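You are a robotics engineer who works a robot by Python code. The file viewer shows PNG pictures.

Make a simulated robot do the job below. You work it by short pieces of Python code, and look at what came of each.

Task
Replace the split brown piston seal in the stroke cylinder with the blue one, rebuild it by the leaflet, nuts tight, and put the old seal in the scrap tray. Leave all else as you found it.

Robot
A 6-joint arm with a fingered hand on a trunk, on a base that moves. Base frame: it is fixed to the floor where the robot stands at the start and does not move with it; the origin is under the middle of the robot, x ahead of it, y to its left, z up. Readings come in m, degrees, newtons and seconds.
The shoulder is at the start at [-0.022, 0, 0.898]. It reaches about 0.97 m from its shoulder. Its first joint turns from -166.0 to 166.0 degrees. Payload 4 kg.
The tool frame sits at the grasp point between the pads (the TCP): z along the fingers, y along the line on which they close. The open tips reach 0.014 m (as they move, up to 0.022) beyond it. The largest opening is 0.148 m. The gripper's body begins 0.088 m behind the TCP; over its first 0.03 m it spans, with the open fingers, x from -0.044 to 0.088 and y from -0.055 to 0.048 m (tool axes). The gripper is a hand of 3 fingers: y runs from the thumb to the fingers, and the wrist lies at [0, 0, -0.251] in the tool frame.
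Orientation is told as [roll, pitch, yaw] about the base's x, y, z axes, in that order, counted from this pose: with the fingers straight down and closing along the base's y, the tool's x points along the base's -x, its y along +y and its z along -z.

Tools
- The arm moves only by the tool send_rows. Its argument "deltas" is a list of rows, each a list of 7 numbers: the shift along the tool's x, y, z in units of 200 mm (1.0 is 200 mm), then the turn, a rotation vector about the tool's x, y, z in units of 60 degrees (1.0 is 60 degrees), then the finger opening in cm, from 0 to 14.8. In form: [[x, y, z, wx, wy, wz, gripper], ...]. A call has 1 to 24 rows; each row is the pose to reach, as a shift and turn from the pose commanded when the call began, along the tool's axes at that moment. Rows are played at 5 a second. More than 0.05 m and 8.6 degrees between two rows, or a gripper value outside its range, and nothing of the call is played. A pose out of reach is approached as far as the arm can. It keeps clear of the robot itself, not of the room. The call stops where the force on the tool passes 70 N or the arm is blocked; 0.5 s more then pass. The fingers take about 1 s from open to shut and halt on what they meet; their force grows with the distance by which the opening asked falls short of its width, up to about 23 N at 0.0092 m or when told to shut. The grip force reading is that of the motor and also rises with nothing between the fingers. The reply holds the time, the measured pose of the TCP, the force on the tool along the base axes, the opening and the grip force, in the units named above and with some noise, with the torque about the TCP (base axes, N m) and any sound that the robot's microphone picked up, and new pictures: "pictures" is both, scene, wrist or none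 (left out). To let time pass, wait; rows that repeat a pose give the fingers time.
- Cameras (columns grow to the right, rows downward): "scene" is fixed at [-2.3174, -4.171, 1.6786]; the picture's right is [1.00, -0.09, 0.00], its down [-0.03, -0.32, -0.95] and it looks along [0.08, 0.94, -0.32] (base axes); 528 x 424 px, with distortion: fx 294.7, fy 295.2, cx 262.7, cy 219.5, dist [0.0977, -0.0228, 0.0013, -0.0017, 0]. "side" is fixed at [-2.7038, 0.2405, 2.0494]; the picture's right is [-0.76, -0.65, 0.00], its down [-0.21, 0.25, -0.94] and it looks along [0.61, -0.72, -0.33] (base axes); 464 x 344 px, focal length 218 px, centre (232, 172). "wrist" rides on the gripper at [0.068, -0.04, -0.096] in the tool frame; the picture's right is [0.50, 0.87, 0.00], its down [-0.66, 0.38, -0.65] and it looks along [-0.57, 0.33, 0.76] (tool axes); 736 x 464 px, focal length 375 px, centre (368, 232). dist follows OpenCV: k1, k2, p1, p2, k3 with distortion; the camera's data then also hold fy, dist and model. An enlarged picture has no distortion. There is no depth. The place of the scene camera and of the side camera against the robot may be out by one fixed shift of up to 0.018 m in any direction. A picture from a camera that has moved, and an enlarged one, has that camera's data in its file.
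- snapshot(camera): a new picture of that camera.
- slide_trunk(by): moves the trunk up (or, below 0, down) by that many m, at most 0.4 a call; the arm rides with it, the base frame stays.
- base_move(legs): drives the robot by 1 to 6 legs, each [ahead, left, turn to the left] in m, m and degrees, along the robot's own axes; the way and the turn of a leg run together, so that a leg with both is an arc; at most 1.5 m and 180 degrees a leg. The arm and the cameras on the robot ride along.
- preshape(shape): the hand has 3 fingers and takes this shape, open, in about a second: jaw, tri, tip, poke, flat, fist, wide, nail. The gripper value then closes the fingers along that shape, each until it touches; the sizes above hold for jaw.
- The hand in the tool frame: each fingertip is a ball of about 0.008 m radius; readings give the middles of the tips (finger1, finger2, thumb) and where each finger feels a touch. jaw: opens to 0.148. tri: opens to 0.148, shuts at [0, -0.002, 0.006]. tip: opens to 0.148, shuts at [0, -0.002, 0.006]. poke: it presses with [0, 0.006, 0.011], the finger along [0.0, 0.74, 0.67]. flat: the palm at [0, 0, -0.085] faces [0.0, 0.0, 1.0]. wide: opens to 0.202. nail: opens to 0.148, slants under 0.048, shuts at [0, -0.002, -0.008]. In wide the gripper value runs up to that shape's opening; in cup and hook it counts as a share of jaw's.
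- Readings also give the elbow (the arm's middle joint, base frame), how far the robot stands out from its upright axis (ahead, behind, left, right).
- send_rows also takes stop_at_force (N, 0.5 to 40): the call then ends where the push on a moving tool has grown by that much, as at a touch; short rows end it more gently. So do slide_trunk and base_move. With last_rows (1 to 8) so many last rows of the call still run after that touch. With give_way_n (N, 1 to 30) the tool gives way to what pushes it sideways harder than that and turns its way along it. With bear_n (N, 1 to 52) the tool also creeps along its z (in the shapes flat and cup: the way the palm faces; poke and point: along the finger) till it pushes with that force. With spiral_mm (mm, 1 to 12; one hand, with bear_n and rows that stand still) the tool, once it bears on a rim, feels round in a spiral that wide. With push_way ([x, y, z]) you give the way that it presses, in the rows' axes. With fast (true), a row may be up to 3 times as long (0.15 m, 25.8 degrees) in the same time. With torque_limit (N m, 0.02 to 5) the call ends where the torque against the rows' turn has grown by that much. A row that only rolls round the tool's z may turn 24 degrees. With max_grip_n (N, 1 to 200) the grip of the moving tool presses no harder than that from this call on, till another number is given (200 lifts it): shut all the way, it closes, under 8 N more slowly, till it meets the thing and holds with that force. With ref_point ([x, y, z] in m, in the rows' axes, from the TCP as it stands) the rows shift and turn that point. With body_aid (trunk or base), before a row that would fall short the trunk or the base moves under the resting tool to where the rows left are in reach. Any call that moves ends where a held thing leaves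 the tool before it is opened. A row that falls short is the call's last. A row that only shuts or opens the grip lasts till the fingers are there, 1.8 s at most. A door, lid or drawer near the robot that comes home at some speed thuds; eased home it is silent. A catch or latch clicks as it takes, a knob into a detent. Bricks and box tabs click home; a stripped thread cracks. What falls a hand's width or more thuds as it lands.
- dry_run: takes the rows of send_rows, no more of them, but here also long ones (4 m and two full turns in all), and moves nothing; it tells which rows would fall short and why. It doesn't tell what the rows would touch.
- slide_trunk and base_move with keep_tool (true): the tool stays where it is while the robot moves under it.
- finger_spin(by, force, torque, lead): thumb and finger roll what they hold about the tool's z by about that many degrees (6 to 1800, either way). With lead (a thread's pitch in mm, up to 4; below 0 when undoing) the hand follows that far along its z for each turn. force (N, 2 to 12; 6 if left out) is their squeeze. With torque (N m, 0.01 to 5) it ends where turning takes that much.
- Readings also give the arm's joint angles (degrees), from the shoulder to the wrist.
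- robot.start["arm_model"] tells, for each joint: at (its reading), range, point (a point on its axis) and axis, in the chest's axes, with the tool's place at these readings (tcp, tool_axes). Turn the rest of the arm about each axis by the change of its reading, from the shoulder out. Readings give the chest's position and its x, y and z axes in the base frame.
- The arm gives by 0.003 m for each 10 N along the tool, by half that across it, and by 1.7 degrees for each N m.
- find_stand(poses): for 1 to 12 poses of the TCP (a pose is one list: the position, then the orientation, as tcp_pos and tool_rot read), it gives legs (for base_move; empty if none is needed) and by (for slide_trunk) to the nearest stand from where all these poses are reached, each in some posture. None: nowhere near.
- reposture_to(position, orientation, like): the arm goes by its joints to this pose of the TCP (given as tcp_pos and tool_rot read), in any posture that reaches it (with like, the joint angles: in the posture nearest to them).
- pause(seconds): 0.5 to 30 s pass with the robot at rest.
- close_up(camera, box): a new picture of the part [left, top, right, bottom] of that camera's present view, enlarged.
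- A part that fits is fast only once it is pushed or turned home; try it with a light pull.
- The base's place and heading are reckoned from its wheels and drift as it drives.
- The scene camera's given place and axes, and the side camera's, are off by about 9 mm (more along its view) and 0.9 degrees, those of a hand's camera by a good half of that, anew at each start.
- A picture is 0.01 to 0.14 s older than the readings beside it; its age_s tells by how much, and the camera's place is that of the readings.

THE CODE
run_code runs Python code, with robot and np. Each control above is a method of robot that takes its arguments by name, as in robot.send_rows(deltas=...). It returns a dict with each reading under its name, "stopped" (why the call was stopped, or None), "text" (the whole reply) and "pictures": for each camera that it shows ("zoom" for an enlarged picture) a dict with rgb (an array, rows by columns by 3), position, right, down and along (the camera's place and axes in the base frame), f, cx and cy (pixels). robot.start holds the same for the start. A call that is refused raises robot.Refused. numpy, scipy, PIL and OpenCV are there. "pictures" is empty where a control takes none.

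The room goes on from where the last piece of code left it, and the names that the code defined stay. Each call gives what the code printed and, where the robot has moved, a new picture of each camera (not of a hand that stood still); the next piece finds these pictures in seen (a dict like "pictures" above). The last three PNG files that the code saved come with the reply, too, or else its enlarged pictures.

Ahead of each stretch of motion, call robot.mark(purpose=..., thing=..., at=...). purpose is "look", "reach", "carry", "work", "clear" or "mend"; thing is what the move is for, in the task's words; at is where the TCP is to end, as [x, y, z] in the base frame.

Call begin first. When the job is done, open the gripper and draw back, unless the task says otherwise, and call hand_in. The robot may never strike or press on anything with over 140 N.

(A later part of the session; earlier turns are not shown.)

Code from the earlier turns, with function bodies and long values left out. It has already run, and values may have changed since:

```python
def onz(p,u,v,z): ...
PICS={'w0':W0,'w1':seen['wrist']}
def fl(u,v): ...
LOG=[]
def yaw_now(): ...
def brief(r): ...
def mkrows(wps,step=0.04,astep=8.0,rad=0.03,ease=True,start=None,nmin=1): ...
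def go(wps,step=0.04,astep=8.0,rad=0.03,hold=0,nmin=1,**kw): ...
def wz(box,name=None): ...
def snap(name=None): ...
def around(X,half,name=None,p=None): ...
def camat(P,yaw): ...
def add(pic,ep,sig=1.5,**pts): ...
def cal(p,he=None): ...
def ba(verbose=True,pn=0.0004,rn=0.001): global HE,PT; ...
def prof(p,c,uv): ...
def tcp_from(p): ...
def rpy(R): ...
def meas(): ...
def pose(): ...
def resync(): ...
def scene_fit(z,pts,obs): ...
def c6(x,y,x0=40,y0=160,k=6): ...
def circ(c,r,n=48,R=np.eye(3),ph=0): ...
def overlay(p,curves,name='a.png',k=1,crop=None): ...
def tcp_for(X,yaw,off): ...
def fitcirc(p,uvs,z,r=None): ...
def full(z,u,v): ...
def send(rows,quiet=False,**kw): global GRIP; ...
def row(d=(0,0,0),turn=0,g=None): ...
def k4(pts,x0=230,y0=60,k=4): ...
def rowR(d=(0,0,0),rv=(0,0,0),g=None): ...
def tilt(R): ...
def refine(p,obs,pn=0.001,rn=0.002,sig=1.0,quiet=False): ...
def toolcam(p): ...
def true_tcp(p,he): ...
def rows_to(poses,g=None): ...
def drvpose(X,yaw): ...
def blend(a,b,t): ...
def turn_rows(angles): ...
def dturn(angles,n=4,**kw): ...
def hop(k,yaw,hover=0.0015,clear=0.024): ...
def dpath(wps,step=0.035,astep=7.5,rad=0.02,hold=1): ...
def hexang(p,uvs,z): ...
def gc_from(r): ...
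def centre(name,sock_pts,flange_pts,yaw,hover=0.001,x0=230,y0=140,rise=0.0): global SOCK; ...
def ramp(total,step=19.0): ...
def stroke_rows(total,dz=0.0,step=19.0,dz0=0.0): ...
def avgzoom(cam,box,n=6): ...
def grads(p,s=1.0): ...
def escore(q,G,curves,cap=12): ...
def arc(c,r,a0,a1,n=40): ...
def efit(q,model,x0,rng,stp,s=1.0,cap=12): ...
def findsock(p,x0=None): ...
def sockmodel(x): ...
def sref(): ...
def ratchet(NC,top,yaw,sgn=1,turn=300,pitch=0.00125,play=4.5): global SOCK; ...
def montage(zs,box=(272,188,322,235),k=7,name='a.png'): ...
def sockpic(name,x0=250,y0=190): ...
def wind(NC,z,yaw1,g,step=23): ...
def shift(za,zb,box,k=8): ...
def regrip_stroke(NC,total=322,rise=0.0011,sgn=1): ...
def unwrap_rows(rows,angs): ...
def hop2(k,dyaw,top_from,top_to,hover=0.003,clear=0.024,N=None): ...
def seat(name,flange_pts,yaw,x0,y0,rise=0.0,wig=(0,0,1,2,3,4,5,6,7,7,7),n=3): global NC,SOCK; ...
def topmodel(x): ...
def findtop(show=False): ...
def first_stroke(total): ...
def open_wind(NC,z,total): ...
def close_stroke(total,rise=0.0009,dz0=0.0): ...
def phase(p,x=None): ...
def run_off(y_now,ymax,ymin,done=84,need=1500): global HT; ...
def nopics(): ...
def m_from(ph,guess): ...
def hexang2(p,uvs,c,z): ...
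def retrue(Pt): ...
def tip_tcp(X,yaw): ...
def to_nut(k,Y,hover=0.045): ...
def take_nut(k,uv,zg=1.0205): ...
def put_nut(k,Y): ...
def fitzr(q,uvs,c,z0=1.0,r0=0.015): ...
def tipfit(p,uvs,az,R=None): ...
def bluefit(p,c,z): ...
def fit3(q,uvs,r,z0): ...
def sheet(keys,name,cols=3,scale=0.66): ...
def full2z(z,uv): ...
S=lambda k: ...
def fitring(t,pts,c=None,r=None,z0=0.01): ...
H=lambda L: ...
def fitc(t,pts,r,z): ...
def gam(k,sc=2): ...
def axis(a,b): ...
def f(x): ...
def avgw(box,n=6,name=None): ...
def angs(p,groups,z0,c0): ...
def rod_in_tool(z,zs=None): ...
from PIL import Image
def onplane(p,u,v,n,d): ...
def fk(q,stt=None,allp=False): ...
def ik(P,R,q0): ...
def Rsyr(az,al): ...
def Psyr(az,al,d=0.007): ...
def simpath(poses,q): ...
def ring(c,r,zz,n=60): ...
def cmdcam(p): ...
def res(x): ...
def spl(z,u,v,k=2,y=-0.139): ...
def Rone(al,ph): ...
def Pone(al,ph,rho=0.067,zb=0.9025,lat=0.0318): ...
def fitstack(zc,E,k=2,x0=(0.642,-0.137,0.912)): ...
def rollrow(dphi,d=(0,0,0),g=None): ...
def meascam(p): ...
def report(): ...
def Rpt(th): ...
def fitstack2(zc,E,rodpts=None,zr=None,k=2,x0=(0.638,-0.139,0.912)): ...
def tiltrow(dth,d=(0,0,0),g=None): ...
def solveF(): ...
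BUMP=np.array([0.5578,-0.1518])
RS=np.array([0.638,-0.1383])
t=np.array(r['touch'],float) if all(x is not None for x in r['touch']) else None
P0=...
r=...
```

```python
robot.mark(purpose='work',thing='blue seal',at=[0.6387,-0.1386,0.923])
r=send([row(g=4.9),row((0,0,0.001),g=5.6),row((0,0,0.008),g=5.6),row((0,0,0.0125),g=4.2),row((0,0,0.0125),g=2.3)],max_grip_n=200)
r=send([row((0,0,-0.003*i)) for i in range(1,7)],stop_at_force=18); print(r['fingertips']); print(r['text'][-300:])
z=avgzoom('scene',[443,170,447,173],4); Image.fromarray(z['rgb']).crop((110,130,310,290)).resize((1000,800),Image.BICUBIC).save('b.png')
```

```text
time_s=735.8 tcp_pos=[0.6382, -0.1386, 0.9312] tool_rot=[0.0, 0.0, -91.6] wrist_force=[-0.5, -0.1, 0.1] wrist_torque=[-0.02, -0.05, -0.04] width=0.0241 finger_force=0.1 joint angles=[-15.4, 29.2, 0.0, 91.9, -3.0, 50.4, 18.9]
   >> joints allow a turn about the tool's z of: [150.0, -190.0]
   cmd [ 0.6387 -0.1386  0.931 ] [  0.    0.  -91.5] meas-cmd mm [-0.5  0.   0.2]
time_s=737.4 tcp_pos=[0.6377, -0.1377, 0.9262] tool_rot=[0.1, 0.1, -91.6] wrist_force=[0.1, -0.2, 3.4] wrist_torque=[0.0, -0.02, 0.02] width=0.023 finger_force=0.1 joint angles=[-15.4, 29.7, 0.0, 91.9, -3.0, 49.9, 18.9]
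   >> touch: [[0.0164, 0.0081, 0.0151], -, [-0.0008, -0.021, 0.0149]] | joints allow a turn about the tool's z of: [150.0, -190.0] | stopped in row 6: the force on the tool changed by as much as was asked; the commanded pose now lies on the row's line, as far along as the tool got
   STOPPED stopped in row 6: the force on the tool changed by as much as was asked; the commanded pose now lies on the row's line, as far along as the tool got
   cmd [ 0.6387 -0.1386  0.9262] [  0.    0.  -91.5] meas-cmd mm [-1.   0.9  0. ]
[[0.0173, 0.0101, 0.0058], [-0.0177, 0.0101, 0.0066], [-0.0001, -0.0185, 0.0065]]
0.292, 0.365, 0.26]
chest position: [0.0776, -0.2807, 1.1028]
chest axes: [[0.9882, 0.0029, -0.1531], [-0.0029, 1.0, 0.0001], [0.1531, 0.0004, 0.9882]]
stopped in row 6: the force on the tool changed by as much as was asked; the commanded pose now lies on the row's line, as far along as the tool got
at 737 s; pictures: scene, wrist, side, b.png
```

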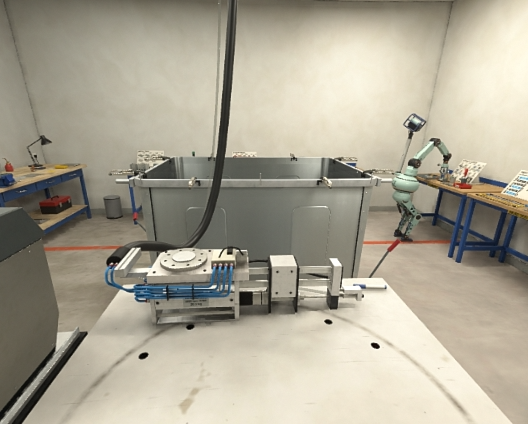

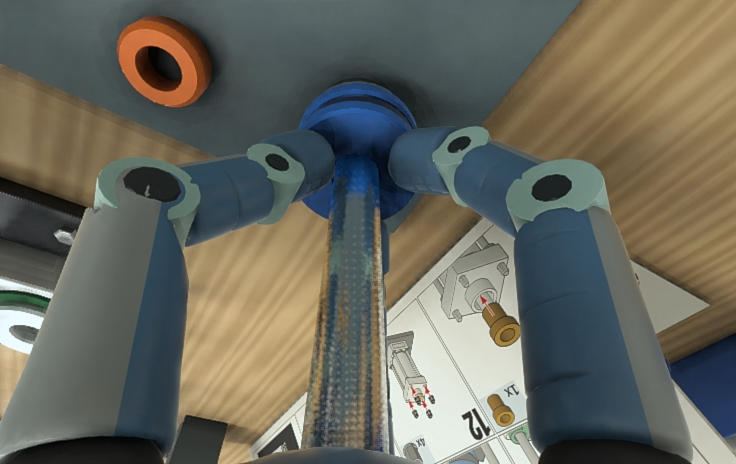

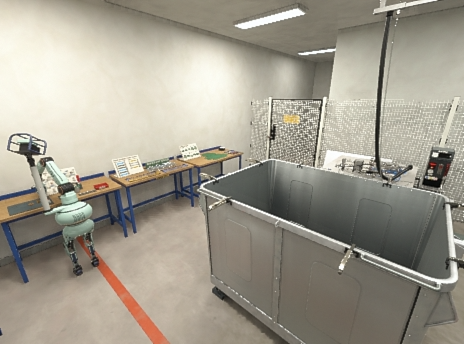

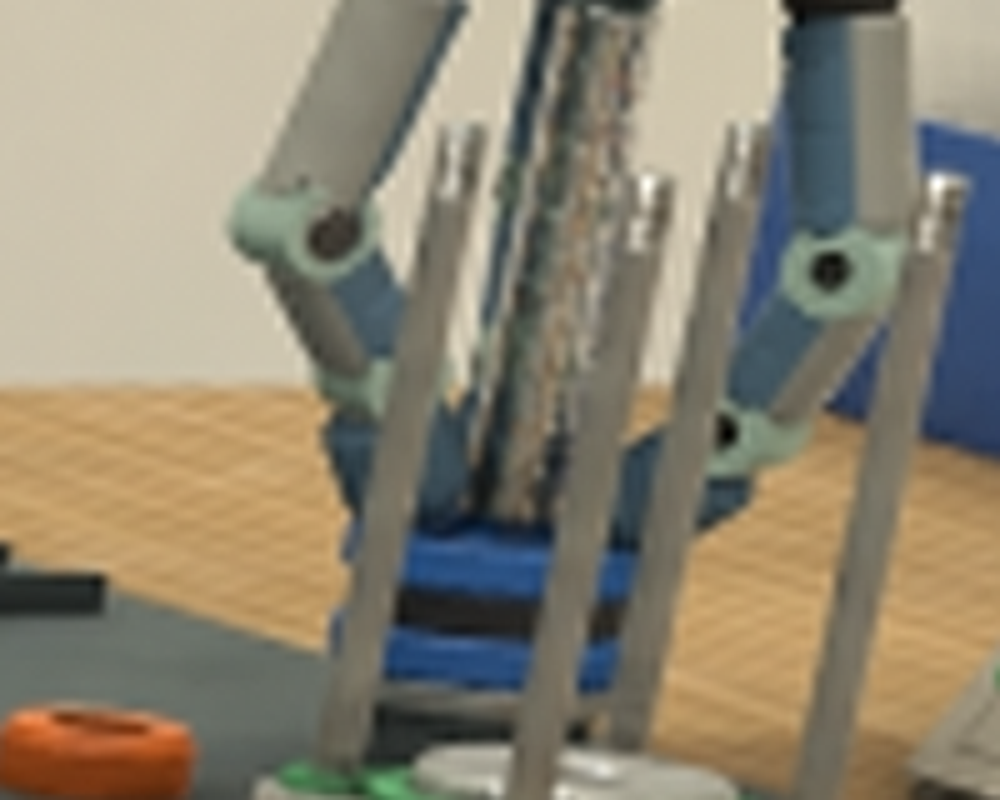

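```python
w=snap('w149'); b=onz(meascam(w),159.5,66,0.8775); print(b); BUMP=b[:2]
robot.mark(purpose='reach',thing='orange bumper',at=[float(BUMP[0]),float(BUMP[1]),0.881])
P0,_=pose()
r=go([((P0[0],P0[1],0.94),-91.5,3.6),((P0[0],P0[1],1.035),-91.5,4.4),((0.5578,-0.1518,1.035),-91.5,4.4),((0.5578,-0.1518,0.895),-91.5,4.4)],step=0.04,rad=0.012)
z=avgw([290,90,440,230],3,'z150'); Image.fromarray(z['rgb']).save('a.png')
```

```text
[ 0.5578 -0.1484  0.8775]
time_s=739.7 tcp_pos=[0.5578, -0.1513, 0.8936] tool_rot=[-0.1, 0.0, -91.6] wrist_force=[0.3, -0.3, -0.9] wrist_torque=[0.01, 0.0, 0.04] width=0.0438 finger_force=0.0 joint angles=[-16.3, 23.4, 0.0, 111.0, -4.1, 37.3, 21.2]
   >> joints allow a turn about the tool's z of: [150.0, -190.0]
   cmd [ 0.5578 -0.1518  0.895 ] [  0.    0.  -91.5] meas-cmd mm [ 0.   0.5 -1.4]
at 740 s; pictures: scene, wrist, side, a.png
```

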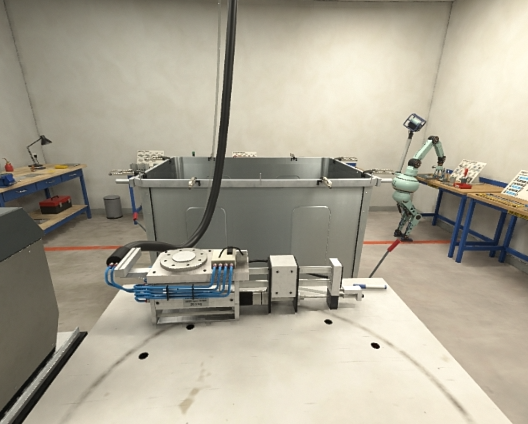

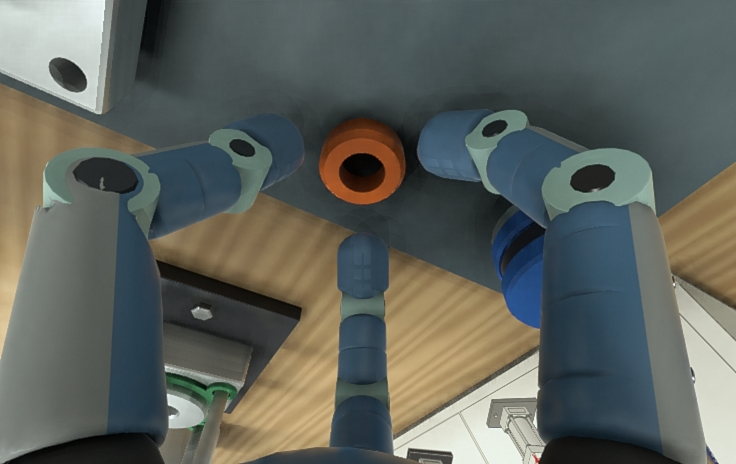

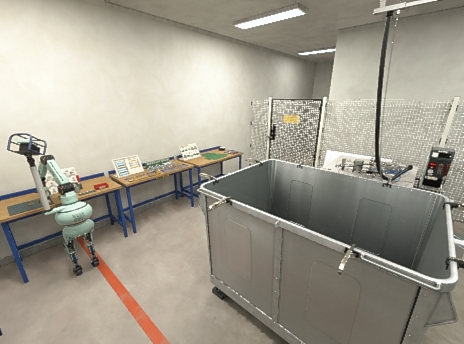

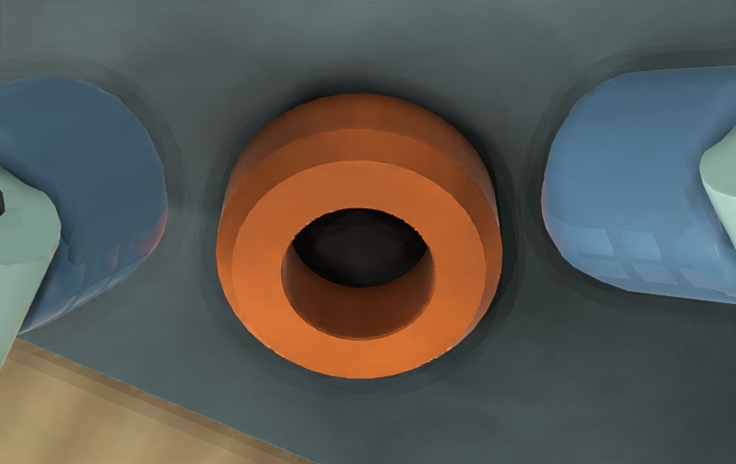

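```python
r=go([((0.5578,-0.151,0.8795),-91.5,4.0)],step=0.006,quiet=True)
r=send([row(g=3.3),row(g=2.2),row(g=2.2)],max_grip_n=10); print(r['fingertips'])
robot.mark(purpose='carry',thing='orange bumper',at=[0.6387,-0.1386,0.926])
P0,_=pose()
r=go([((P0[0],P0[1],0.92),-91.5,None),((P0[0]+0.005,P0[1],1.032),-91.5,None),((0.6387,-0.1386,1.032),-91.5,None),((0.6387,-0.1386,1.0245),-91.5,None)],step=0.035,rad=0.012)
z=avgw([290,100,440,240],3,'z151'); Image.fromarray(z['rgb']).save('a.png')
```

```text
time_s=741.6 tcp_pos=[0.5582, -0.1506, 0.8788] tool_rot=[-0.1, 0.0, -91.6] wrist_force=[-0.7, 0.4, 2.3] wrist_torque=[0.0, 0.05, 0.02] width=0.0346 finger_force=9.7 joint angles=[-16.2, 25.0, 0.0, 111.3, -4.2, 35.3, 21.3]
   >> mean force: [0.0, 0.2, 3.14] | touch: [[0.0119, 0.0083, 0.0046], [-0.0121, 0.0075, 0.0051], [0.0004, -0.0179, 0.0067]] | joints allow a turn about the tool's z of: [150.0, -190.0]
   cmd [ 0.5578 -0.151   0.8795] [  0.    0.  -91.5] meas-cmd mm [ 0.4  0.4 -0.7]
[[0.0179, 0.0103, 0.0039], [-0.0181, 0.0098, 0.0038], [-0.0001, -0.0217, 0.0039]]
time_s=743.6 tcp_pos=[0.6389, -0.1382, 1.023] tool_rot=[-0.1, 0.0, -91.6] wrist_force=[0.1, 0.8, -0.2] wrist_torque=[0.02, 0.0, -0.01] width=0.034 finger_force=10.3 joint angles=[-15.7, 22.7, 0.0, 86.3, -2.7, 62.6, 18.6]
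   >> touch: [[0.0131, 0.008, 0.0049], [-0.012, 0.0081, 0.0051], [0.0019, -0.0162, 0.0051]] | joints allow a turn about the tool's z of: [150.0, -190.0]
   cmd [ 0.6387 -0.1386  1.0245] [  0.    0.  -91.5] meas-cmd mm [ 0.2  0.4 -1.5]
at 744 s; pictures: scene, wrist, side, a.png
```

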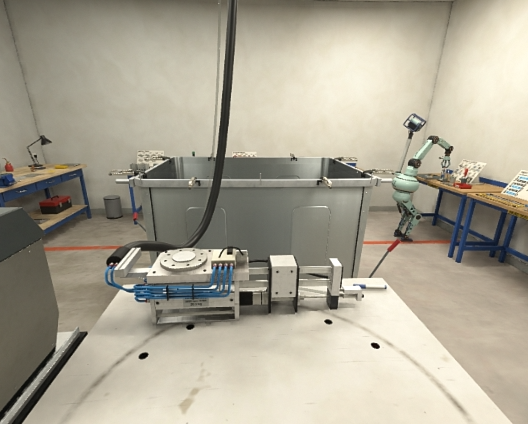

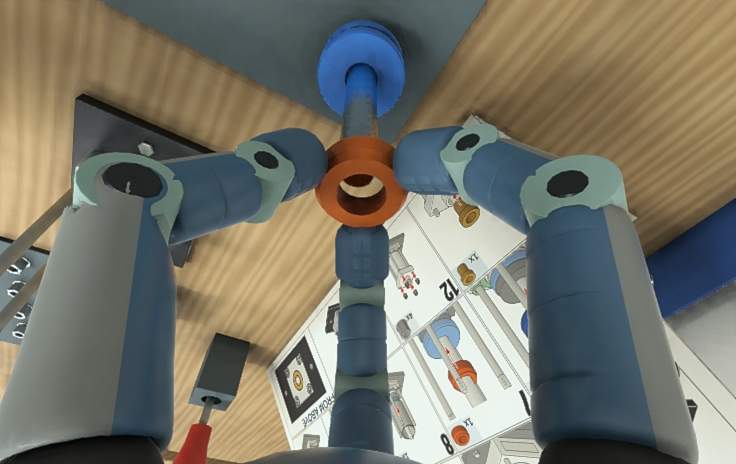

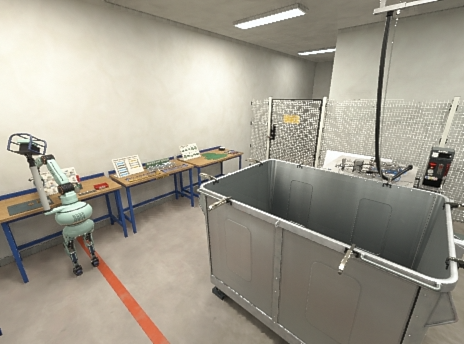

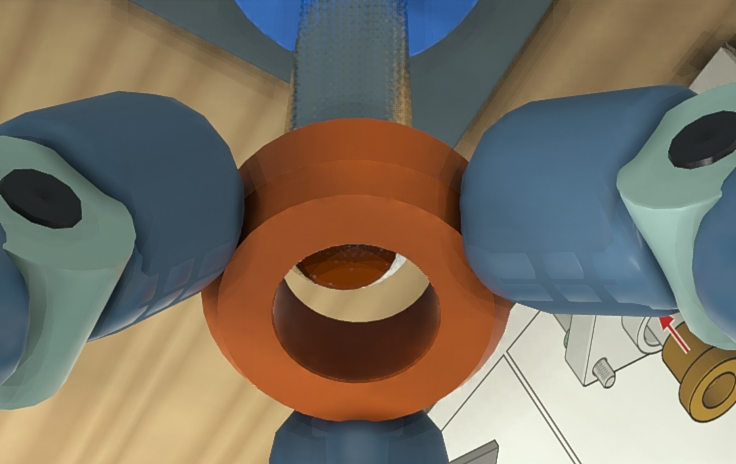

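```python
r=send([row((-0.0008,-0.0004,z)) for z in (-0.003,-0.007,-0.011,-0.016)],stop_at_force=2.5)
if not r['stopped']:
    r=send([row((0,0,z)) for z in (-0.012,-0.03,-0.05,-0.066,-0.077,-0.0815)])
    robot.mark(purpose='work',thing='orange bumper',at=[0.638,-0.139,0.936])
    r=send([row((0,0,0),g=3.6),row((0,0,0.007),g=3.7),row((0,0,0.0145),g=3.0),row((0,0,0.0155),g=1.7)],max_grip_n=200)
    r=send([row((0,0,-0.003*i)) for i in range(1,8)],stop_at_force=22); print(r['fingertips']); print(r['text'][-330:])
    z=avgzoom('scene',[443,170,447,173],4); Image.fromarray(z['rgb']).crop((110,130,310,290)).resize((1000,800),Image.BICUBIC).save('b.png')
```

```text
time_s=744.7 tcp_pos=[0.6381, -0.1379, 1.0083] tool_rot=[0.0, 0.0, -91.6] wrist_force=[-0.2, 0.0, -0.8] wrist_torque=[-0.02, 0.0, -0.01] width=0.034 finger_force=9.5 joint angles=[-15.7, 23.4, 0.0, 87.9, -2.8, 60.3, 18.7]
   >> touch: [[0.0134, 0.0085, 0.0049], [-0.0115, 0.0091, 0.0049], [0.0019, -0.0164, 0.0046]] | joints allow a turn about the tool's z of: [150.0, -190.0]
   cmd [ 0.6379 -0.139   1.0085] [  0.    0.  -91.5] meas-cmd mm [ 0.2  1.1 -0.2]
time_s=746.2 tcp_pos=[0.6371, -0.1378, 0.9266] tool_rot=[0.0, 0.0, -91.6] wrist_force=[-1.4, 0.2, 0.5] wrist_torque=[0.02, 0.01, 0.03] width=0.0339 finger_force=9.9 joint angles=[-15.3, 29.5, 0.0, 92.2, -3.1, 49.9, 18.9]
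   >> touch: [[0.0136, 0.0085, 0.0051], [-0.0125, 0.0096, 0.0051], [0.0022, -0.0162, 0.0047]] | joints allow a turn about the tool's z of: [150.0, -190.0]
   cmd [ 0.6379 -0.139   0.927 ] [  0.    0.  -91.5] meas-cmd mm [-0.8  1.2 -0.4]
time_s=747.9 tcp_pos=[0.6377, -0.1377, 0.9423] tool_rot=[0.0, 0.0, -91.6] wrist_force=[0.1, 0.1, -0.8] wrist_torque=[0.01, 0.0, 0.01] width=0.0321 finger_force=5.8 joint angles=[-15.4, 28.1, 0.0, 91.7, -3.0, 51.7, 18.8]
   >> touch: [[0.0132, 0.0084, 0.0067], [-0.0124, 0.0077, 0.007], [0.0011, -0.0168, 0.0059]] | joints allow a turn about the tool's z of: [150.0, -190.0]
   cmd [ 0.6379 -0.139   0.9425] [  0.    0.  -91.5] meas-cmd mm [-0.2  1.3 -0.2]
time_s=749.8 tcp_pos=[0.6377, -0.1397, 0.9255] tool_rot=[0.1, 0.2, -91.5] wrist_force=[-1.1, -0.4, 9.3] wrist_torque=[0.0, 0.01, 0.02] width=0.033 finger_force=9.2 joint angles=[-15.3, 29.6, 0.0, 92.2, -3.1, 49.5, 18.9]
   >> touch: [[0.0141, 0.0064, 0.0057], [-0.012, 0.0076, 0.0049], [0.0018, -0.0162, 0.0057]] | joints allow a turn about the tool's z of: [150.0, -190.0] | heard: snap
   cmd [ 0.6379 -0.139   0.9215] [  0.    0.  -91.5] meas-cmd mm [-0.2 -0.7  4. ]
[[0.0178, 0.0097, 0.0042], [-0.0165, 0.0097, 0.0048], [-0.0009, -0.0218, 0.0047]]
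ints allow a turn about the tool's z of: [150.0, -190.0]
trunk travel left (down, up): [-0.251, 0.065]
robot x, y, heading: [0.1382, -0.2801, 0.3]
stands out: [0.555, 0.293, 0.365, 0.26]
chest position: [0.0772, -0.2808, 1.1029]
chest axes: [[0.9883, 0.0029, -0.1527], [-0.0029, 1.0, 0.0002], [0.1527, 0.0002, 0.9883]]
heard: snap
at 750 s; pictures: scene, wrist, side, b.png
```

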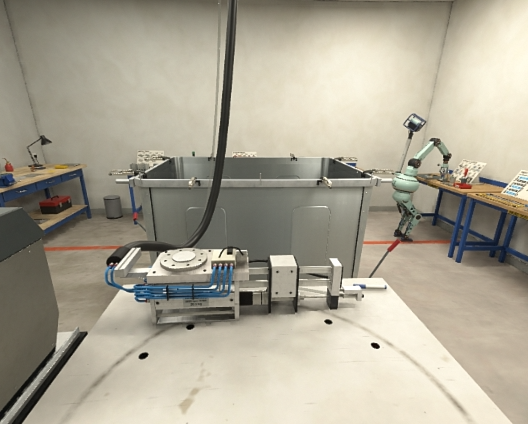

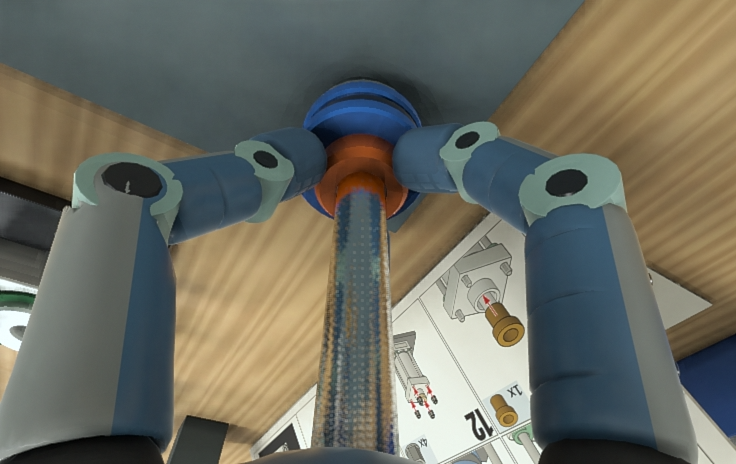

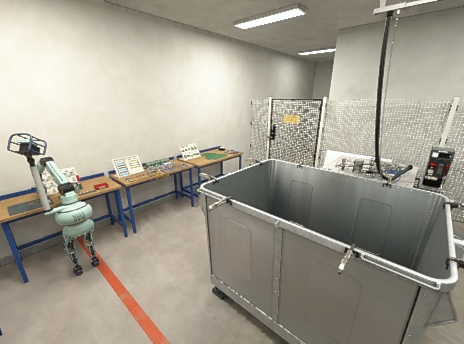

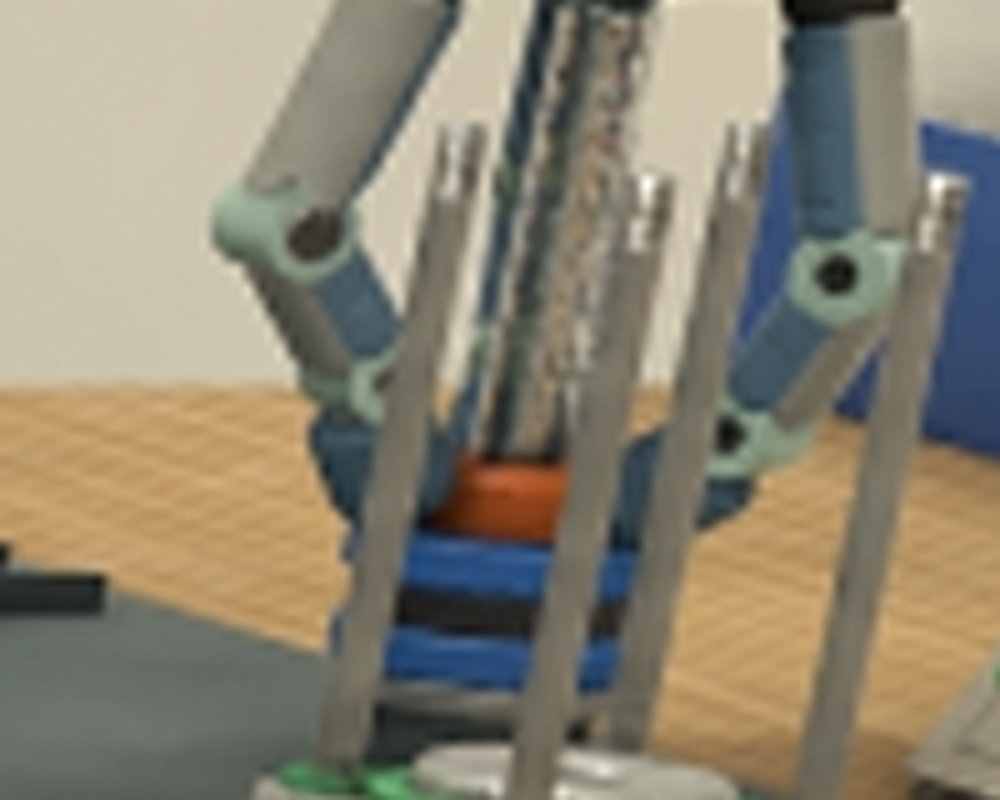

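```python
r=send([row((0,0,z)) for z in (0.005,0.009,0.009,0.009,0.009)])
ok=r['mean force'][2]<-2.3
if ok:
    r=send([row((0,0,-0.004)),row((0,0,-0.0045),g=3.6),row((0,0,-0.0045),g=4.4)])
    robot.mark(purpose='reach',thing='piston rod',at=[0.638,-0.1385,0.9985])
    P0,_=pose()
    r=go([((P0[0],P0[1],0.945),-91.5,4.4),((0.638,-0.1385,0.9985),-91.5,3.0)],step=0.03)
    z=avgw([290,100,440,240],3,'z152'); Image.fromarray(z['rgb']).save('a.png')
```

```text
time_s=751.1 tcp_pos=[0.6376, -0.1381, 0.9303] tool_rot=[0.0, 0.0, -91.6] wrist_force=[-1.2, -2.1, -0.6] wrist_torque=[-0.04, 0.0, -0.01] width=0.0305 finger_force=4.8 joint angles=[-15.3, 29.2, 0.0, 92.0, -3.1, 50.3, 18.9]
   >> mean force: [-0.42, -0.96, -0.92] | touch: [[0.0119, 0.0069, 0.008], [-0.0114, 0.0079, 0.0077], [0.0018, -0.0155, 0.008]] | joints allow a turn about the tool's z of: [150.0, -190.0]
   cmd [ 0.6379 -0.139   0.9305] [  0.    0.  -91.5] meas-cmd mm [-0.3  0.9 -0.2]
at 751 s; pictures: scene, wrist, side
```

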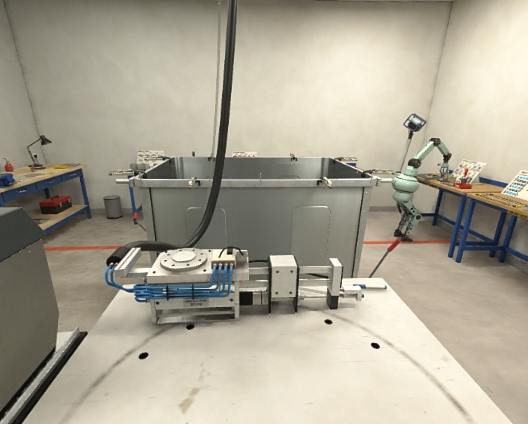

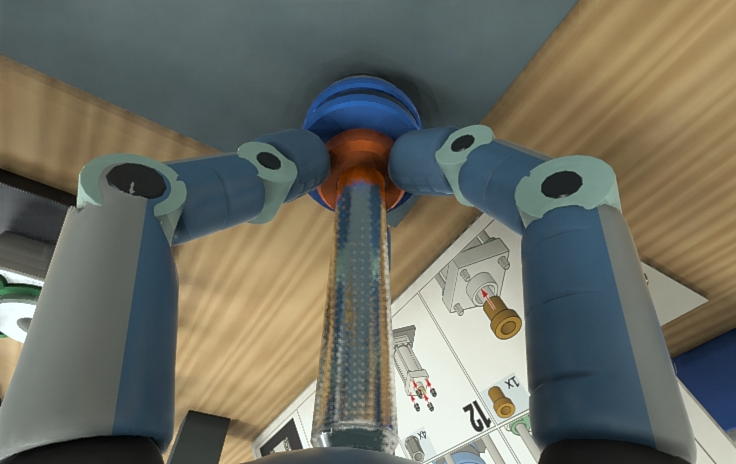

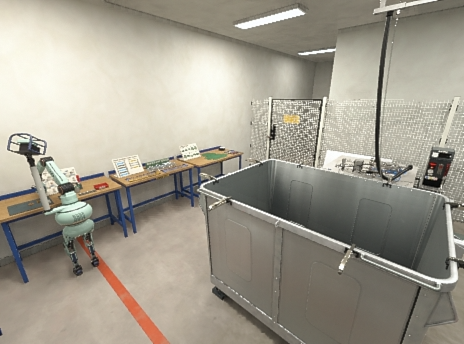

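```python
robot.mark(purpose='reach',thing='piston rod',at=[0.638,-0.1388,0.9985])
P0,_=pose()
r=send([row((0,0,0),g=3.8)],quiet=True)
r=go([((P0[0],P0[1],0.945),-91.5,4.0),((0.6379,-0.139,0.9985),-91.5,3.0)],step=0.03)
z=avgw([290,100,440,240],3,'z152'); Image.fromarray(z['rgb']).save('a.png')
r=send([row(g=1.8),row(g=0.0),row(g=0.0)]); print(r['fingertips'])
robot.mark(purpose='carry',thing='piston rod',at=[0.5222,-0.3262,1.021])
r=send([row((0,0,z)) for z in (0.004,0.011,0.02)])
print(r['wrist_force'])
```

```text
time_s=753.3 tcp_pos=[0.6388, -0.1387, 0.9987] tool_rot=[0.1, 0.0, -91.6] wrist_force=[-0.5, -0.3, 0.3] wrist_torque=[-0.01, -0.04, 0.0] width=0.0284 finger_force=0.1 joint angles=[-15.6, 24.0, 0.0, 88.6, -2.8, 58.9, 18.7]
   >> joints allow a turn about the tool's z of: [150.0, -190.0]
   cmd [ 0.6379 -0.139   0.9985] [  0.    0.  -91.5] meas-cmd mm [0.9 0.3 0.2]
time_s=755.2 tcp_pos=[0.6389, -0.1384, 0.996] tool_rot=[0.0, 0.0, -91.6] wrist_force=[0.5, -0.4, 0.3] wrist_torque=[-0.02, -0.05, -0.03] width=0.016 finger_force=23.4 joint angles=[-15.6, 24.1, 0.0, 88.7, -2.8, 58.8, 18.7]
   >> mean force: [0.14, -0.11, 0.05] | touch: [[0.008, 0.0042, 0.004], [-0.0061, 0.0043, 0.0044], [-0.0005, -0.0075, 0.0039]] | joints allow a turn about the tool's z of: [150.0, -190.0]
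   cmd [ 0.6379 -0.139   0.9985] [  0.    0.  -91.5] meas-cmd mm [ 1.   0.6 -2.5]
[[0.0111, 0.0063, 0.0049], [-0.0101, 0.006, 0.0037], [0.0, -0.0132, 0.0039]]
time_s=756.8 tcp_pos=[0.6379, -0.1396, 1.0173] tool_rot=[0.0, 0.0, -91.6] wrist_force=[-0.1, 0.5, -3.7] wrist_torque=[0.0, 0.0, -0.01] width=0.016 finger_force=23.1 joint angles=[-15.7, 22.7, 0.0, 87.3, -2.7, 61.5, 18.7]
   >> touch: [[0.0069, 0.0041, 0.0037], [-0.0059, 0.004, 0.0037], [0.0003, -0.0073, 0.003]] | joints allow a turn about the tool's z of: [150.0, -190.0]
   cmd [ 0.6379 -0.139   1.0185] [  0.    0.  -91.5] meas-cmd mm [ 0.  -0.6 -1.2]
[-0.1, 0.5, -3.7]
at 757 s; pictures: scene, wrist, side, a.png
```

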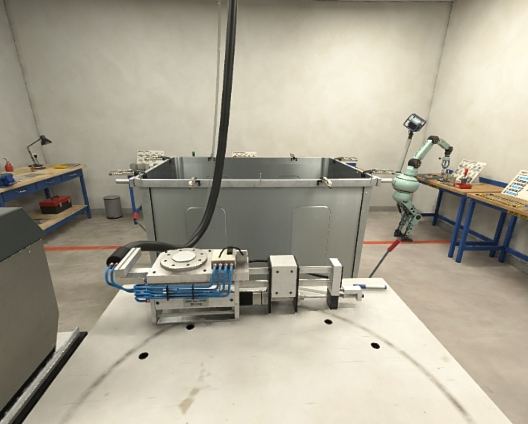

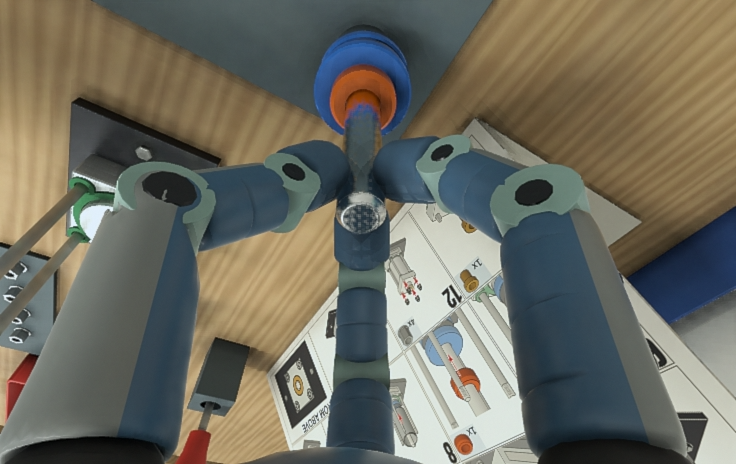

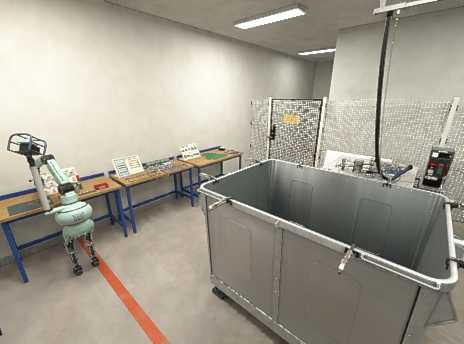

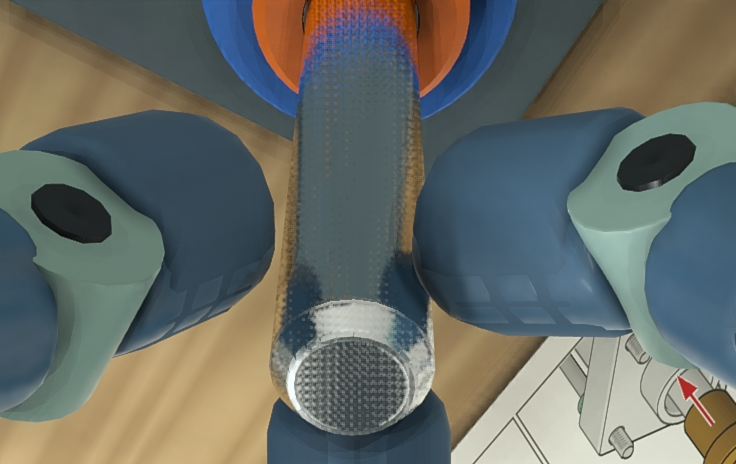

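```python
AXM=np.array([0.5224,-0.3263])
P0,_=pose()
r=go([((P0[0],P0[1],1.10),-91.5,None),((0.60,-0.20,1.168),-91.5,None),((AXM[0],AXM[1],1.168),-91.5,None),((AXM[0],AXM[1],1.125),-91.5,None)],step=0.04,rad=0.02)
w=snap('w153')
z=avgw([280,0,460,140],3,'z153'); Image.fromarray(z['rgb']).save('a.png')
Image.fromarray(PICS['z76']['rgb']).save('b.png'); print(PICS['z76']['box'],PICS['z76']['tcp'][0])
```

```text
time_s=759.4 tcp_pos=[0.5224, -0.3258, 1.1228] tool_rot=[0.0, 0.0, -91.6] wrist_force=[0.2, -0.2, -2.8] wrist_torque=[0.01, 0.03, -0.04] width=0.0164 finger_force=23.0 joint angles=[7.2, -1.9, 0.0, 104.9, 1.2, 68.3, -5.8]
   >> touch: [[0.0076, 0.0029, 0.004], [-0.0066, 0.004, 0.0043], [-0.0002, -0.0096, 0.004]] | joints allow a turn about the tool's z of: [170.0, -160.0]
   cmd [ 0.5224 -0.3263  1.125 ] [  0.    0.  -91.5] meas-cmd mm [ 0.   0.5 -2.2]
[270, 0, 470, 150] [ 0.523  -0.3256  1.1106]
at 760 s; pictures: scene, wrist, side, a.png, b.png
```

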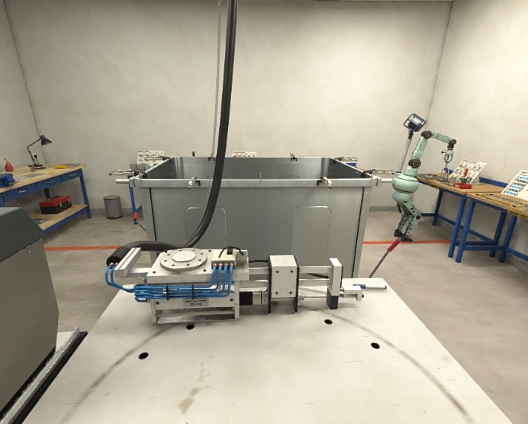

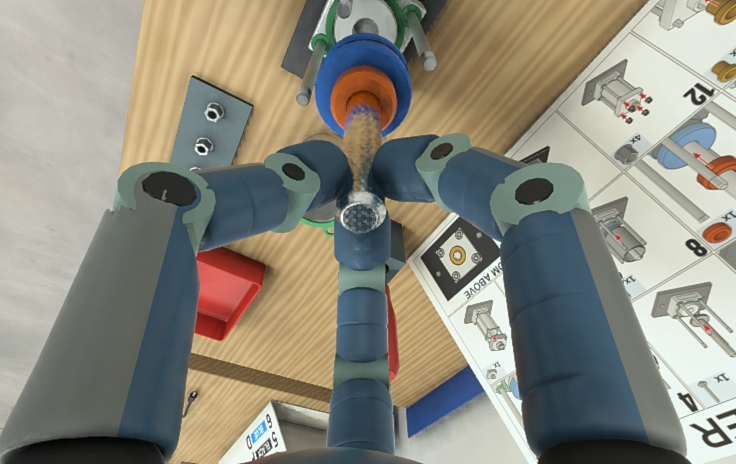

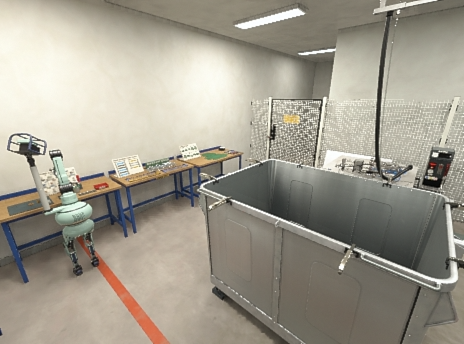

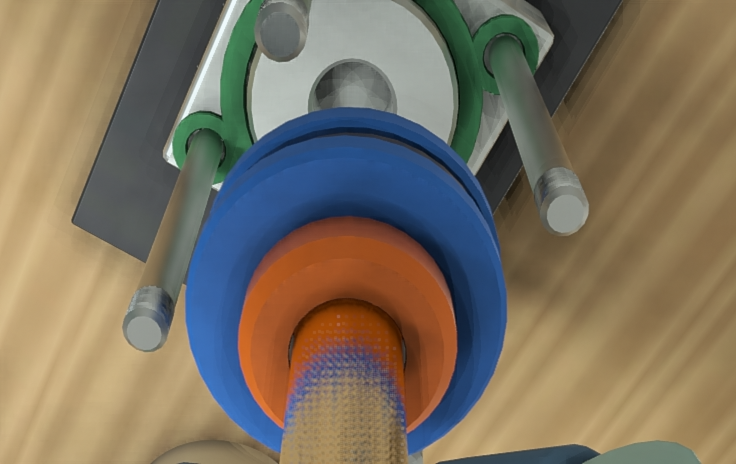

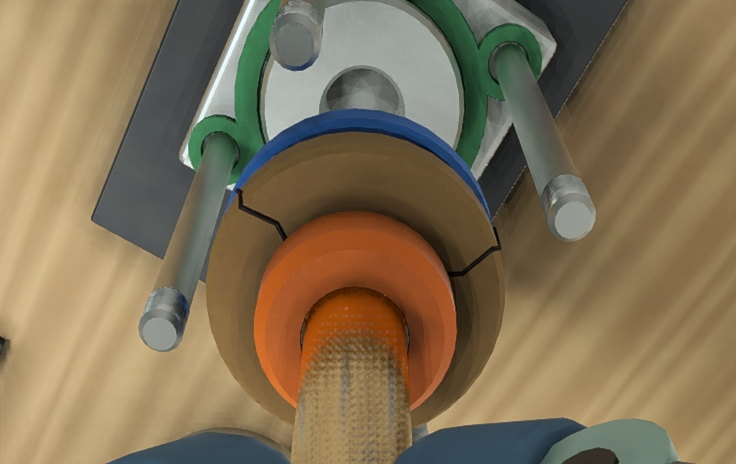

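```python
r=send([row((0,0,z)) for z in (-0.015,-0.04,-0.065,-0.082,-0.089)],quiet=True)
r=send([row((0,0,-0.003*i)) for i in range(1,9)],stop_at_force=4.5)
z=avgw([280,0,460,140],3,'z154'); Image.fromarray(z['rgb']).save('a.png')
z=avgzoom('scene',[443,172,447,175],4); Image.fromarray(z['rgb']).resize((1056,848),Image.BICUBIC).save('b.png')
```

```text
time_s=763.0 tcp_pos=[0.523, -0.3271, 1.0215] tool_rot=[0.0, 0.0, -91.6] wrist_force=[0.7, 0.2, -1.9] wrist_torque=[0.0, 0.03, 0.02] width=0.0165 finger_force=23.0 joint angles=[6.9, 4.5, 0.0, 114.9, 1.3, 51.9, -5.9]
   >> touch: [[0.0081, 0.003, 0.0032], [-0.0058, 0.0026, 0.0049], [0.0004, -0.009, 0.0038]] | joints allow a turn about the tool's z of: [170.0, -160.0] | stopped in row 7: the force on the tool changed by as much as was asked; the commanded pose now lies on the row's line, as far along as the tool got
   STOPPED stopped in row 7: the force on the tool changed by as much as was asked; the commanded pose now lies on the row's line, as far along as the tool got
   cmd [ 0.5224 -0.3263  1.0214] [  0.    0.  -91.5] meas-cmd mm [ 0.6 -0.8  0.1]
at 763 s; pictures: scene, wrist, side, a.png, b.png
```

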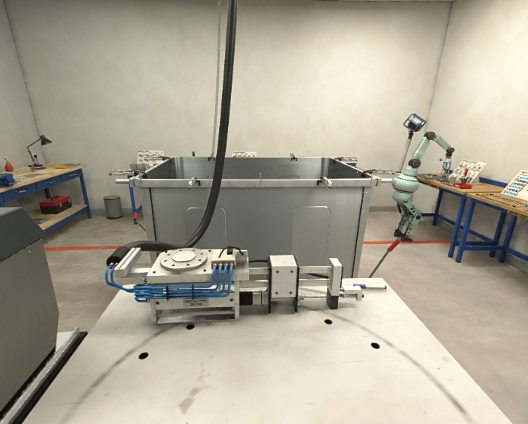

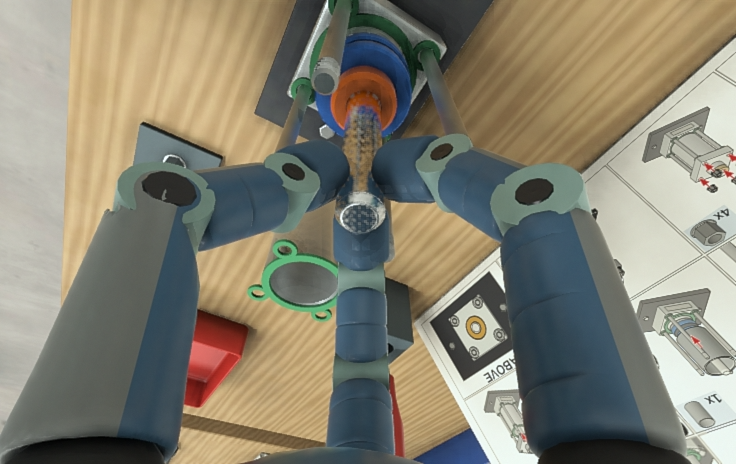

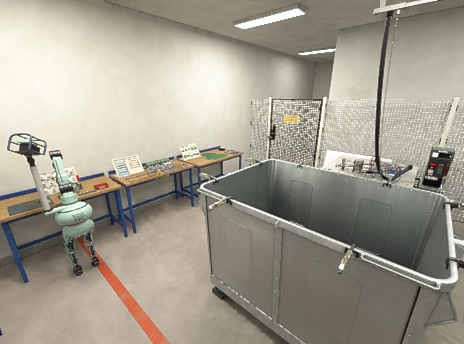

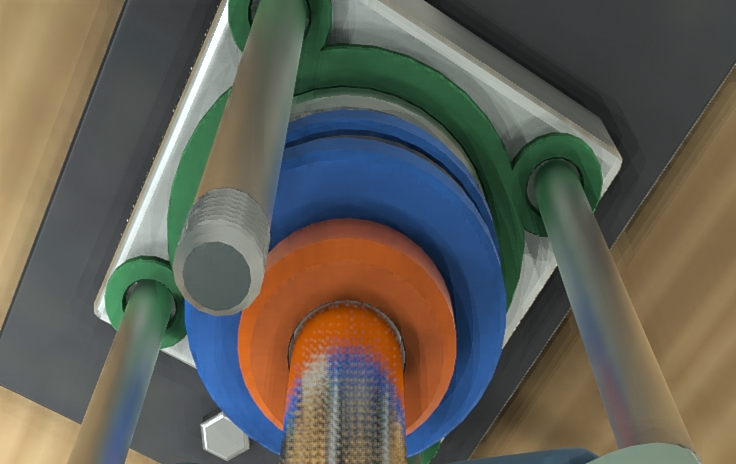

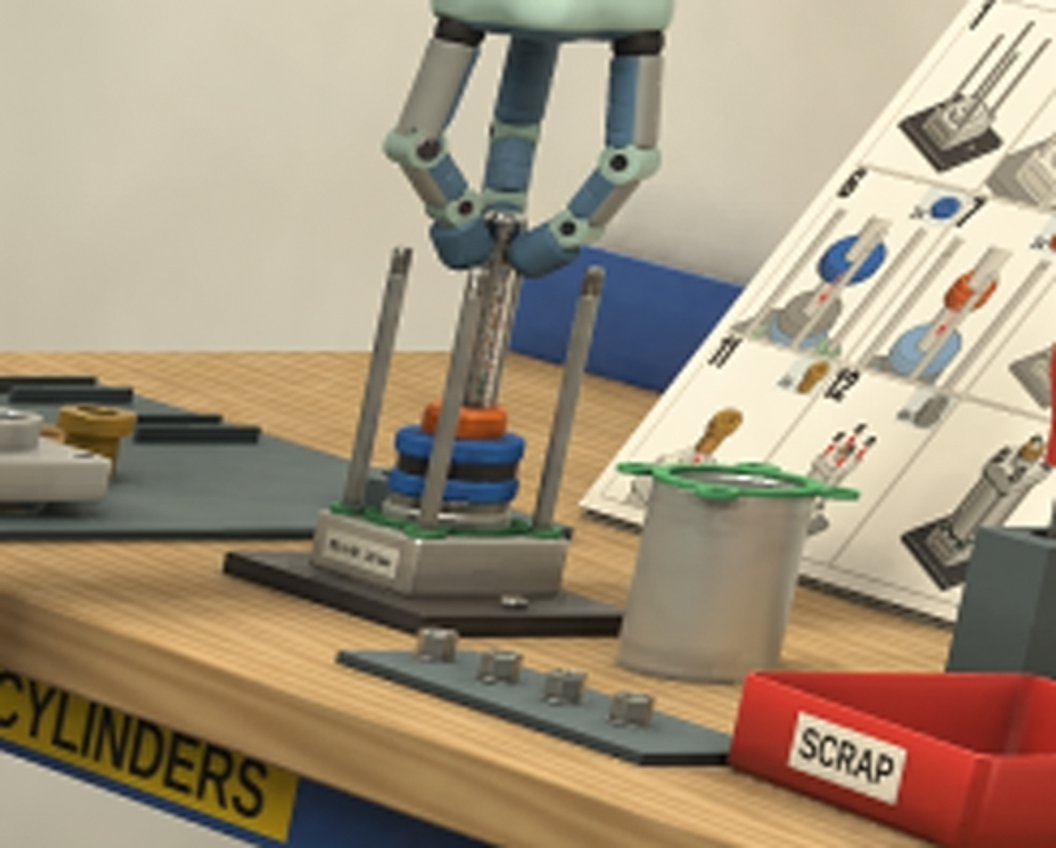

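```python
sheet(['w70','tube_grip','tube_up','tube_held','tube_down','tube_free'],'a.png')
for k in ['w70','tube_grip','tube_up','tube_held','tube_down','tube_free']: print(k,PICS[k]['tcp'][0].round(4),PICS[k].get('box'))
for i in range(204,212): print(i,LOG[i]['tcp_pos'],LOG[i]['fingertips'],LOG[i].get('touch'))
```

```text
w70 [ 0.5068 -0.3259  0.973 ] None
tube_grip [ 0.5068 -0.3259  0.973 ] None
tube_up [ 0.5082 -0.3259  1.015 ] None
tube_held [ 0.529 -0.465  0.955] None
tube_down [ 0.529  -0.465   0.9337] None
tube_free [ 0.529  -0.465   0.9337] None
204 [0.504, -0.3267, 0.9717] [[0.0436, 0.0241, 0.0063], [-0.043, 0.0251, 0.0062], [-0.0009, -0.0507, 0.006]] None
205 [0.505, -0.3267, 0.9733] [[0.0355, 0.0197, 0.0068], [-0.0346, 0.0201, 0.0063], [-0.0001, -0.038, 0.0065]] [[0.0285, 0.0199, 0.0066], [-0.0293, 0.0201, 0.0067], None]
206 [0.5053, -0.3265, 0.9735] [[0.0349, 0.0197, 0.0076], [-0.0359, 0.0202, 0.0073], [0.0004, -0.0355, 0.006]] [[0.0288, 0.0198, 0.0071], [-0.029, 0.0203, 0.0066], None]
207 [0.5048, -0.3262, 0.9909] [[0.0342, 0.0171, 0.0057], [-0.0343, 0.017, 0.006], [0.0004, -0.0355, 0.006]] [[0.0288, 0.0169, 0.0071], [-0.0288, 0.0167, 0.0062], None]
208 [0.5058, -0.3276, 1.014] [[0.0339, 0.0184, 0.0059], [-0.034, 0.0184, 0.0063], [0.0004, -0.0355, 0.006]] [[0.0287, 0.0182, 0.0061], [-0.0286, 0.0183, 0.0064], None]
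209 [0.5277, -0.4662, 0.9538] [[0.0329, 0.0189, 0.006], [-0.0331, 0.0188, 0.0062], [0.0004, -0.0355, 0.006]] [[0.0283, 0.0194, 0.0057], [-0.029, 0.0193, 0.006], None]
210 [0.5266, -0.4664, 0.9337] [[0.0329, 0.0189, 0.006], [-0.0331, 0.0188, 0.0062], [0.0004, -0.0355, 0.006]] [[0.0294, 0.0187, 0.0063], [-0.0291, 0.019, 0.0059], None]
211 [0.5263, -0.4664, 0.9337] [[0.0443, 0.0265, 0.006], [-0.0436, 0.0252, 0.0067], [0.0005, -0.0511, 0.0054]] None
at 763 s; pictures: a.png
```

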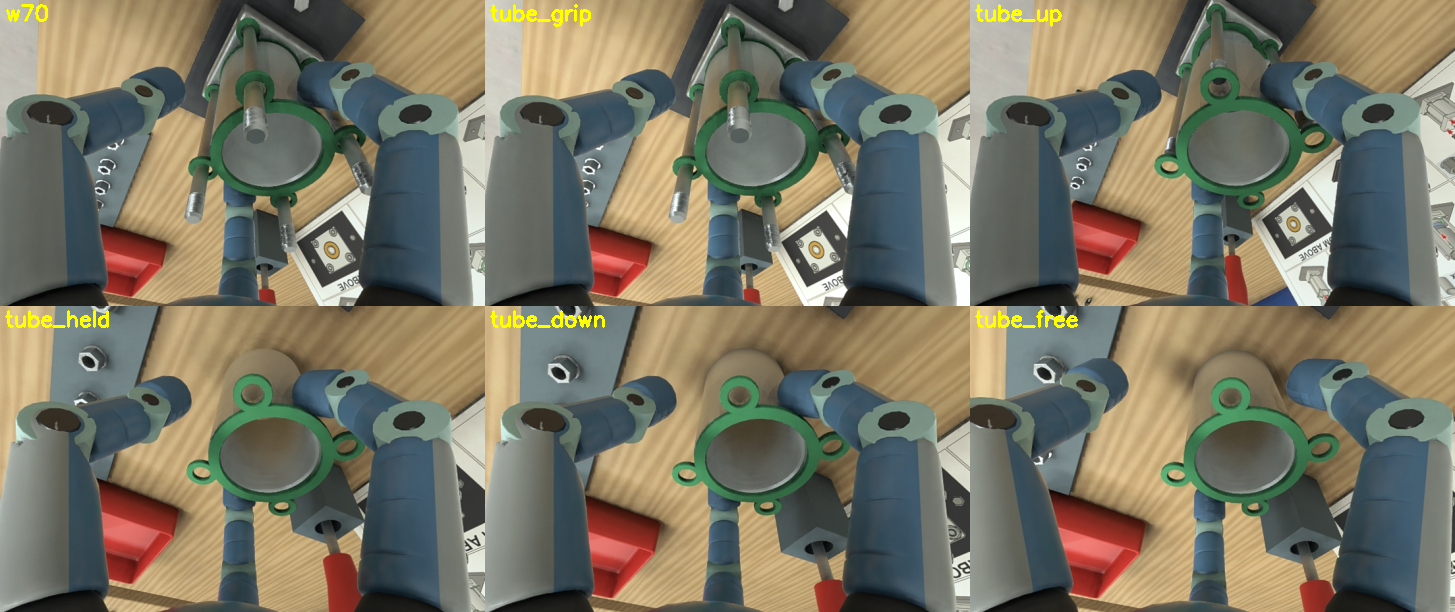

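```python
robot.mark(purpose='clear',thing='piston rod',at=[0.5224,-0.3263,1.055])
r=send([row((0,0,-0.001),g=1.6),row((0,0,-0.001),g=3.0)],quiet=True)
robot.mark(purpose='reach',thing='tube',at=[0.528,-0.4664,0.9337])
r=go([((0.5224,-0.3263,1.058),-91.5,4.5),((0.528,-0.44,1.052),-91.5,8.2),((0.528,-0.4664,1.0),-91.5,8.6),((0.528,-0.4664,0.958),-91.5,8.6)],step=0.04,rad=0.02)
w=snap('w155')
z=avgw([270,60,570,300],3,'z155'); Image.fromarray(z['rgb']).resize((z['rgb'].shape[1]*2,z['rgb'].shape[0]*2),Image.BICUBIC).save('a.png'); print(z['rgb'].shape)
z=avgzoom('scene',[443,172,447,175],4); Image.fromarray(z['rgb']).resize((1056,848),Image.BICUBIC).save('b.png')
```

```text
time_s=766.4 tcp_pos=[0.5286, -0.4655, 0.954] tool_rot=[0.0, 0.0, -91.6] wrist_force=[0.1, 0.5, -0.6] wrist_torque=[0.0, -0.03, -0.04] width=0.085 finger_force=0.1 joint angles=[25.1, 16.4, 0.0, 110.9, 5.3, 44.9, -26.8]
   >> joints allow a turn about the tool's z of: [200.0, -140.0]
   cmd [ 0.528  -0.4664  0.958 ] [  0.    0.  -91.5] meas-cmd mm [ 0.6  0.9 -4. ]
(464, 736, 3)
at 766 s; pictures: scene, wrist, side, a.png, b.png
```

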